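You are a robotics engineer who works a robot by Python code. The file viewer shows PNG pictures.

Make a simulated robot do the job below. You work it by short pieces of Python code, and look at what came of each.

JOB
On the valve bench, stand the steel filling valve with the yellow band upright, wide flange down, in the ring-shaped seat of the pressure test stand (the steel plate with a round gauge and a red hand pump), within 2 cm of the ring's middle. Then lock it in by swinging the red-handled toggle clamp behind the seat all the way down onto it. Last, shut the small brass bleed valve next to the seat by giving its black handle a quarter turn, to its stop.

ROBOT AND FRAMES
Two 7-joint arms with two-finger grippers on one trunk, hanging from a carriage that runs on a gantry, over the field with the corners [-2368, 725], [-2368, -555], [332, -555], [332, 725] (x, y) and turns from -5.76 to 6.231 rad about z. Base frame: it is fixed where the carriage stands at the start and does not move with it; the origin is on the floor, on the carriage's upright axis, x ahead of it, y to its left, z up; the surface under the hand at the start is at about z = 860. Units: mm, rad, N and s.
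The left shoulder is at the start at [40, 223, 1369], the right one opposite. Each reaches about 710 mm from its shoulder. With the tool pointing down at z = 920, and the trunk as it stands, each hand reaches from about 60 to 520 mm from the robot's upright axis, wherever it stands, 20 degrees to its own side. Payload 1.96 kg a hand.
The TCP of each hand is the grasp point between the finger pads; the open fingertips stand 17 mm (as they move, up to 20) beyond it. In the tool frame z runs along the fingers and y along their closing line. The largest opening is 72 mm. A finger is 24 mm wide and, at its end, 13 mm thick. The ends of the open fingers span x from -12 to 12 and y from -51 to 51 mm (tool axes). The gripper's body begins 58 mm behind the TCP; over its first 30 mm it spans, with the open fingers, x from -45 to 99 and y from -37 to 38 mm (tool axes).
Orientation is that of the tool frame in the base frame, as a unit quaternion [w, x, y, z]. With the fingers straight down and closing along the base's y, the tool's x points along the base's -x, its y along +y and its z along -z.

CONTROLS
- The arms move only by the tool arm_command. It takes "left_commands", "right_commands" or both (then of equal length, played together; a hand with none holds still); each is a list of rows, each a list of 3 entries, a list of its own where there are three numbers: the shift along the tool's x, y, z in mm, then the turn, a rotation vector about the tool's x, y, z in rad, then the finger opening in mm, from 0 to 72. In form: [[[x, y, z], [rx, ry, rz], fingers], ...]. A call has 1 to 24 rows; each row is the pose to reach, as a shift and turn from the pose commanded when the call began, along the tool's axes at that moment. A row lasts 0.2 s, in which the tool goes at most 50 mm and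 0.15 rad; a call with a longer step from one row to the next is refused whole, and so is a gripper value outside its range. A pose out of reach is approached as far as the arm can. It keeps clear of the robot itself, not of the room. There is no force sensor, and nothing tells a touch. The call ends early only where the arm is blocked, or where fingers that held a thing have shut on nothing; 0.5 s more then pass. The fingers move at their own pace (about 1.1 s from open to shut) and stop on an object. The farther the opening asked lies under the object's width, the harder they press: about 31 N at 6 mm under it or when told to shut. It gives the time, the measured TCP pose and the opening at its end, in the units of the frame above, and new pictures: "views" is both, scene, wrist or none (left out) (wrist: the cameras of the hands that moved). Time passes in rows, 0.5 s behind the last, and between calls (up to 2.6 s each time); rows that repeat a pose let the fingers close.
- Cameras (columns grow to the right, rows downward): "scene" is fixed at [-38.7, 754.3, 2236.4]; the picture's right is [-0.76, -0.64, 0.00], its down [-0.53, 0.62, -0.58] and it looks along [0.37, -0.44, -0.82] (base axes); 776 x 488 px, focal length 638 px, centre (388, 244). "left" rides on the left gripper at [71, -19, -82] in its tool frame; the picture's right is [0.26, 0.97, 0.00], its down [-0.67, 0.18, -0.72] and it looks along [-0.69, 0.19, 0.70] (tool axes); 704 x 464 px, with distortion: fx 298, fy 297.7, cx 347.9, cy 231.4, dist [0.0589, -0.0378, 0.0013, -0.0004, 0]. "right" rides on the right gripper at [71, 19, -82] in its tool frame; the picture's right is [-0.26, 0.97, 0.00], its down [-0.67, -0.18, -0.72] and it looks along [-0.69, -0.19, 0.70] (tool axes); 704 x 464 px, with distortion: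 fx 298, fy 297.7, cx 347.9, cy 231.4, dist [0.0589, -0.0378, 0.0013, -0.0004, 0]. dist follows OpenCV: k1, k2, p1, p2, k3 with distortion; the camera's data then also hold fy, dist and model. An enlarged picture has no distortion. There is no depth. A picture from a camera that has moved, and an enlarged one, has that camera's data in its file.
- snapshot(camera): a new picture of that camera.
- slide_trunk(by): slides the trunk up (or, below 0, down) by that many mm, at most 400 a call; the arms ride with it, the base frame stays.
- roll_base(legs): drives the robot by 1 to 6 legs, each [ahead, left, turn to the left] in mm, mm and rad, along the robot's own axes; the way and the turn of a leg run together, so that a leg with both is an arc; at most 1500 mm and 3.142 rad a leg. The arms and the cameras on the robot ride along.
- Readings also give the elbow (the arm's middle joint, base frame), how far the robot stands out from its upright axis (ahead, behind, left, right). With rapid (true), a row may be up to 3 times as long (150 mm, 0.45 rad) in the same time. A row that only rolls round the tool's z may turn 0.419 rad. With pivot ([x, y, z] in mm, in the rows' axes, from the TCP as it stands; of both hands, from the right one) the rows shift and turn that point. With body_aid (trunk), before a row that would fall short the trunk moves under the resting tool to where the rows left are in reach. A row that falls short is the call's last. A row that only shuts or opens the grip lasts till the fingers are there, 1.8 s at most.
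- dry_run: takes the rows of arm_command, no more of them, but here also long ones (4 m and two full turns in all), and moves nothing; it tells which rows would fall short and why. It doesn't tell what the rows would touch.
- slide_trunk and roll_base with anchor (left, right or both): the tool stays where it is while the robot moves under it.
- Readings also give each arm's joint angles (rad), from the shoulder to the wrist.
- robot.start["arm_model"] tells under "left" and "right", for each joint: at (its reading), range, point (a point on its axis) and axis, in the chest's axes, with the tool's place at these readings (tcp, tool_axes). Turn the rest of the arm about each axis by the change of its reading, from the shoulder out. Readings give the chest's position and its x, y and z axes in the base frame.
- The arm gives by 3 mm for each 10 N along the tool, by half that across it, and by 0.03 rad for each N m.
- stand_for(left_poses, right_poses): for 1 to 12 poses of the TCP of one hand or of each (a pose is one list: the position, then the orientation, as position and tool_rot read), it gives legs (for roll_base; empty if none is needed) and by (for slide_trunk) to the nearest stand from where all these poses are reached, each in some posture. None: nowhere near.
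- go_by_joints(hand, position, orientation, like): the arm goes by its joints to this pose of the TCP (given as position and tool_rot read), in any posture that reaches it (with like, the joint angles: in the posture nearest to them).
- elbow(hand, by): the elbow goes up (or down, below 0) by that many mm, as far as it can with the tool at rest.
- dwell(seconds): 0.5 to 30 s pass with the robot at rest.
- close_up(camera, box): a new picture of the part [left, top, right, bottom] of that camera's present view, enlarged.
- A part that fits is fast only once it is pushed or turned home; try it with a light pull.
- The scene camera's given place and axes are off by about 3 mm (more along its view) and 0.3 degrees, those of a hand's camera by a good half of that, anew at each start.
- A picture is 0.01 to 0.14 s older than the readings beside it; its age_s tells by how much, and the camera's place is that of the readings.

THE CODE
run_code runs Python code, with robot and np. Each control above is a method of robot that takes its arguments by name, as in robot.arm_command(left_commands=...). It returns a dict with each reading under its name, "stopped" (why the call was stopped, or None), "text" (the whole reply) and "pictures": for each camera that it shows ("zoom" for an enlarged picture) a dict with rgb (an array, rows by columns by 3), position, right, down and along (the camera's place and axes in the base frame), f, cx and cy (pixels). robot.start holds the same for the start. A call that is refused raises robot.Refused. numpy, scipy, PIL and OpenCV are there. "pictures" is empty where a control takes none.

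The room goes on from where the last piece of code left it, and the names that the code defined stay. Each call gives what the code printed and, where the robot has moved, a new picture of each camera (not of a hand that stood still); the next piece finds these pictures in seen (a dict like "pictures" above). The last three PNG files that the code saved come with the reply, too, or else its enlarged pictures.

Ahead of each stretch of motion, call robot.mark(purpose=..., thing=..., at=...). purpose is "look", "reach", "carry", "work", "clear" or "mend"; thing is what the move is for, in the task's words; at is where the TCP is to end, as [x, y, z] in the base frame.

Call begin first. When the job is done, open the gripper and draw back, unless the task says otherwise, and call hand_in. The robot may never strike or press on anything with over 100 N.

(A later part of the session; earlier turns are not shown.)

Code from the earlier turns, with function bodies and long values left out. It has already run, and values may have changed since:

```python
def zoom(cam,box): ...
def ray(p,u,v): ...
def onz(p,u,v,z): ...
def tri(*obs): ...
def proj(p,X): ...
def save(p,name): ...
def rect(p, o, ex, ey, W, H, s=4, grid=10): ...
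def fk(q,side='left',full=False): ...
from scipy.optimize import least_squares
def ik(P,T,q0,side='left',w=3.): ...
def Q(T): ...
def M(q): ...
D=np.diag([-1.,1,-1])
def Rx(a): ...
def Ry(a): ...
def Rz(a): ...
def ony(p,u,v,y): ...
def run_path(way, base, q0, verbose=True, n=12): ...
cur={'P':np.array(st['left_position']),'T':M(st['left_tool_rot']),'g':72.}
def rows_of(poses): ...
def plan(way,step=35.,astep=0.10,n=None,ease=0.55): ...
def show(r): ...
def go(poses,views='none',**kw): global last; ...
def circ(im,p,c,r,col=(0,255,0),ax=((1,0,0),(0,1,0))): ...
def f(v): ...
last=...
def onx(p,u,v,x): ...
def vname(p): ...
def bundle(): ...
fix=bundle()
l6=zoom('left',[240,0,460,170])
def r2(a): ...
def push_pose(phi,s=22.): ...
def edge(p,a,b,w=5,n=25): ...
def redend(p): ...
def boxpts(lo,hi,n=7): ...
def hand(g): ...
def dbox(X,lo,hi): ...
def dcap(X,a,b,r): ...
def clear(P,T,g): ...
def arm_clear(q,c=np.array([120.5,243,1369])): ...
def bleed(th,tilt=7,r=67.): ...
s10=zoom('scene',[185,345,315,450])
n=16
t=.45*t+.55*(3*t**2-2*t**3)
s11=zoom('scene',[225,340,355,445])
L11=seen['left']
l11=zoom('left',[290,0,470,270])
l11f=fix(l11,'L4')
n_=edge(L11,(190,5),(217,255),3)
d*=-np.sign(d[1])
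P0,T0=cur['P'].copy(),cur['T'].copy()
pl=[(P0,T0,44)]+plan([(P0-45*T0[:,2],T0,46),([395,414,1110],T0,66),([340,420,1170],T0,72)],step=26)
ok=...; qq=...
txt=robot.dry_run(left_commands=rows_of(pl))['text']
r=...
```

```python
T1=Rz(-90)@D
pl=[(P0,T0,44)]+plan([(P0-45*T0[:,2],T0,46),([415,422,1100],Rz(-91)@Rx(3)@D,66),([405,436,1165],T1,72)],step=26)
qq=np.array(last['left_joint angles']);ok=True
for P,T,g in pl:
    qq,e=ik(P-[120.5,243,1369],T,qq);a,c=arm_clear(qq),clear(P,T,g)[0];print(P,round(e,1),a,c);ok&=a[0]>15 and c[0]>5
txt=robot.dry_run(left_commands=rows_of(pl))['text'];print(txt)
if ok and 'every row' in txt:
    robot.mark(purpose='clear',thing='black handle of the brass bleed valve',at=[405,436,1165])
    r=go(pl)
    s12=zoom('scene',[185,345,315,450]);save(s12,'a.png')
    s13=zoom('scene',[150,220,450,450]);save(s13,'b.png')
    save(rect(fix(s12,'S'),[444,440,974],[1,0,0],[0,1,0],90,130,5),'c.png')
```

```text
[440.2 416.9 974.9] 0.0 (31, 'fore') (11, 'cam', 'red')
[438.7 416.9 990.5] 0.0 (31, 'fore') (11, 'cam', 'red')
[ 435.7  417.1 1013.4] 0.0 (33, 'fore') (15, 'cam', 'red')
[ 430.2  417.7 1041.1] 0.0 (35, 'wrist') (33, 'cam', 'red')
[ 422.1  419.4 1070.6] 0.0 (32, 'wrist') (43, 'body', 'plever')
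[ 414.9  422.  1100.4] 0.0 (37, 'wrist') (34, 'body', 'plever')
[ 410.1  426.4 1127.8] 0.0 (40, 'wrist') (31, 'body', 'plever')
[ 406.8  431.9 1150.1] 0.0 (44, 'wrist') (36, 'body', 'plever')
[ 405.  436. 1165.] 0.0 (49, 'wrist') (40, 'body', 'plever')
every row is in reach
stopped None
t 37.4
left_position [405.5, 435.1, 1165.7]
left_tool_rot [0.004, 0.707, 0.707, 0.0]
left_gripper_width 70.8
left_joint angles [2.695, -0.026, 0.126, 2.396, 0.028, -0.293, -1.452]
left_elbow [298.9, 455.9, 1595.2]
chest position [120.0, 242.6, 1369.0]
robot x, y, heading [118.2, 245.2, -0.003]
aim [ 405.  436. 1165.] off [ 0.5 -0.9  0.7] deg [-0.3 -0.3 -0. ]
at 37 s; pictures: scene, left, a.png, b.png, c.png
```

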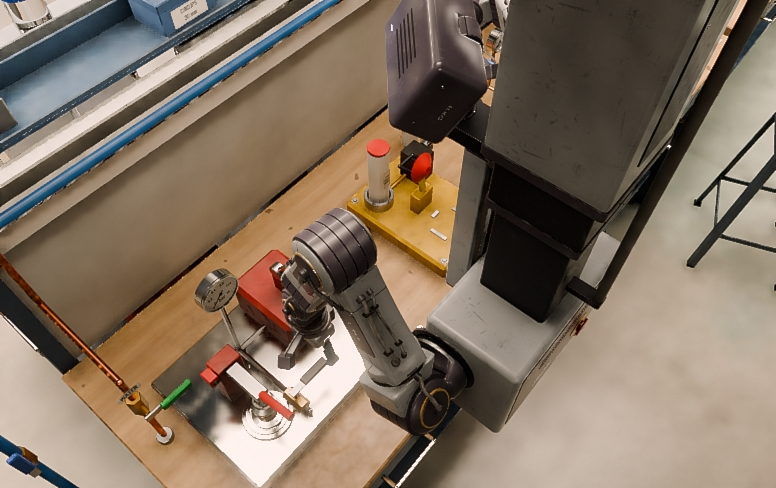

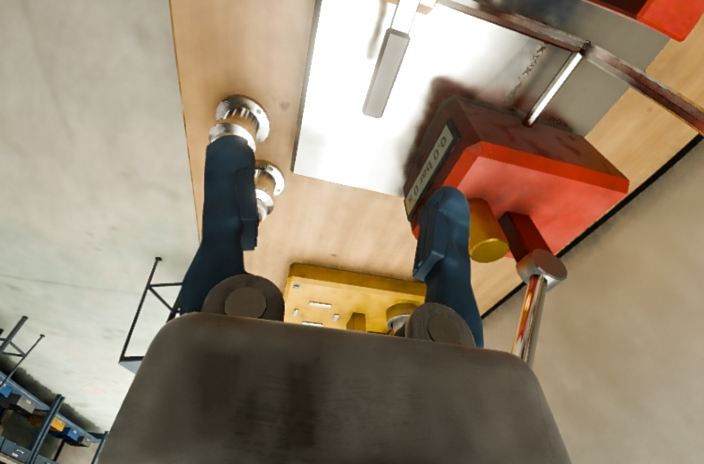

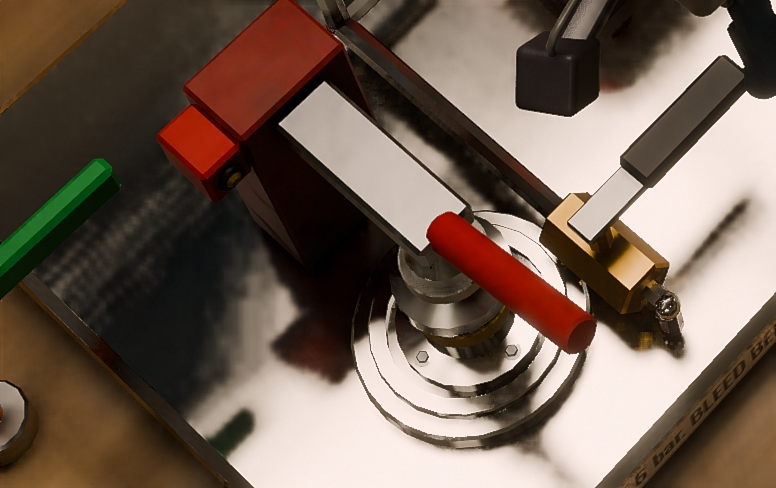

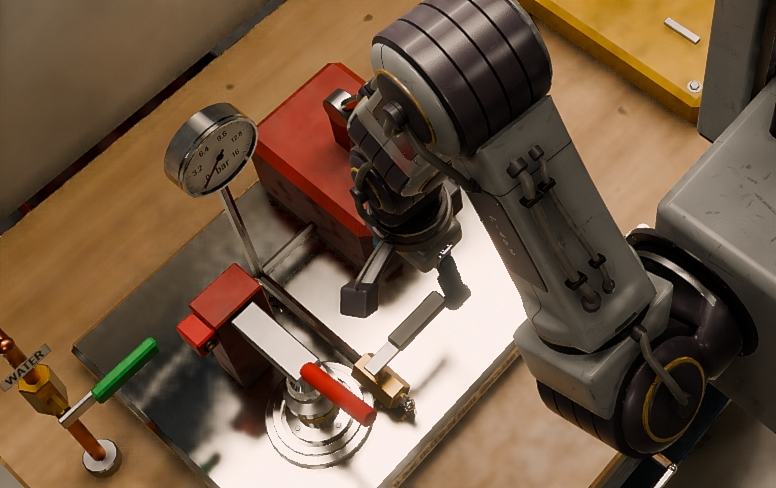

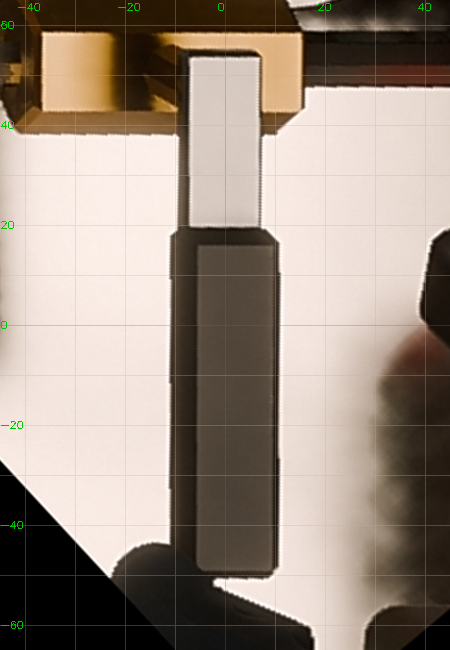

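```python
L12=seen['left']
def cfit(p,pts,z):
    return least_squares(lambda v:[np.linalg.norm(onz(p,*uv,z)[:2]-v[:2])-v[2] for uv in pts],[476,544,40]).x
print('ring',cfit(l6,[(577,240),(566,178),(535,118),(486,70),(420,36),(350,26),(276,36),(210,72),(160,127),(128,200)],912),'flange',cfit(l6,[(355,113),(298,116),(246,141),(205,181),(412,127),(462,160),(497,208),(512,262)],914))
print('pump rod',ony(L12,541,285,333),ony(L12,523,357,334))
print('other valves',proj(L12,[[303,293,865],[333,202,865]]))
print('valve change since seating',np.abs(s12['rgb'][330:400,400:530].astype(float)-s10['rgb'][330:400,400:530]).mean(),redend(s10),redend(s12))
```

```text
ring [475.  543.8  46.1] flange [475.9 542.6  34.5]
pump rod [ 609.8  333.  1096.2] [ 557.9  334.  1164.6]
other valves [[243.7 119.6]
 [263.  179.4]]
valve change since seating 15.738424908424909 (np.float64(592.46), np.float64(345.0)) (np.float64(591.4299999999998), np.float64(342.0))
at 37 s; pictures: none, as the robot has not moved
```

Request:
hand_in()

```text
Handed in.
```

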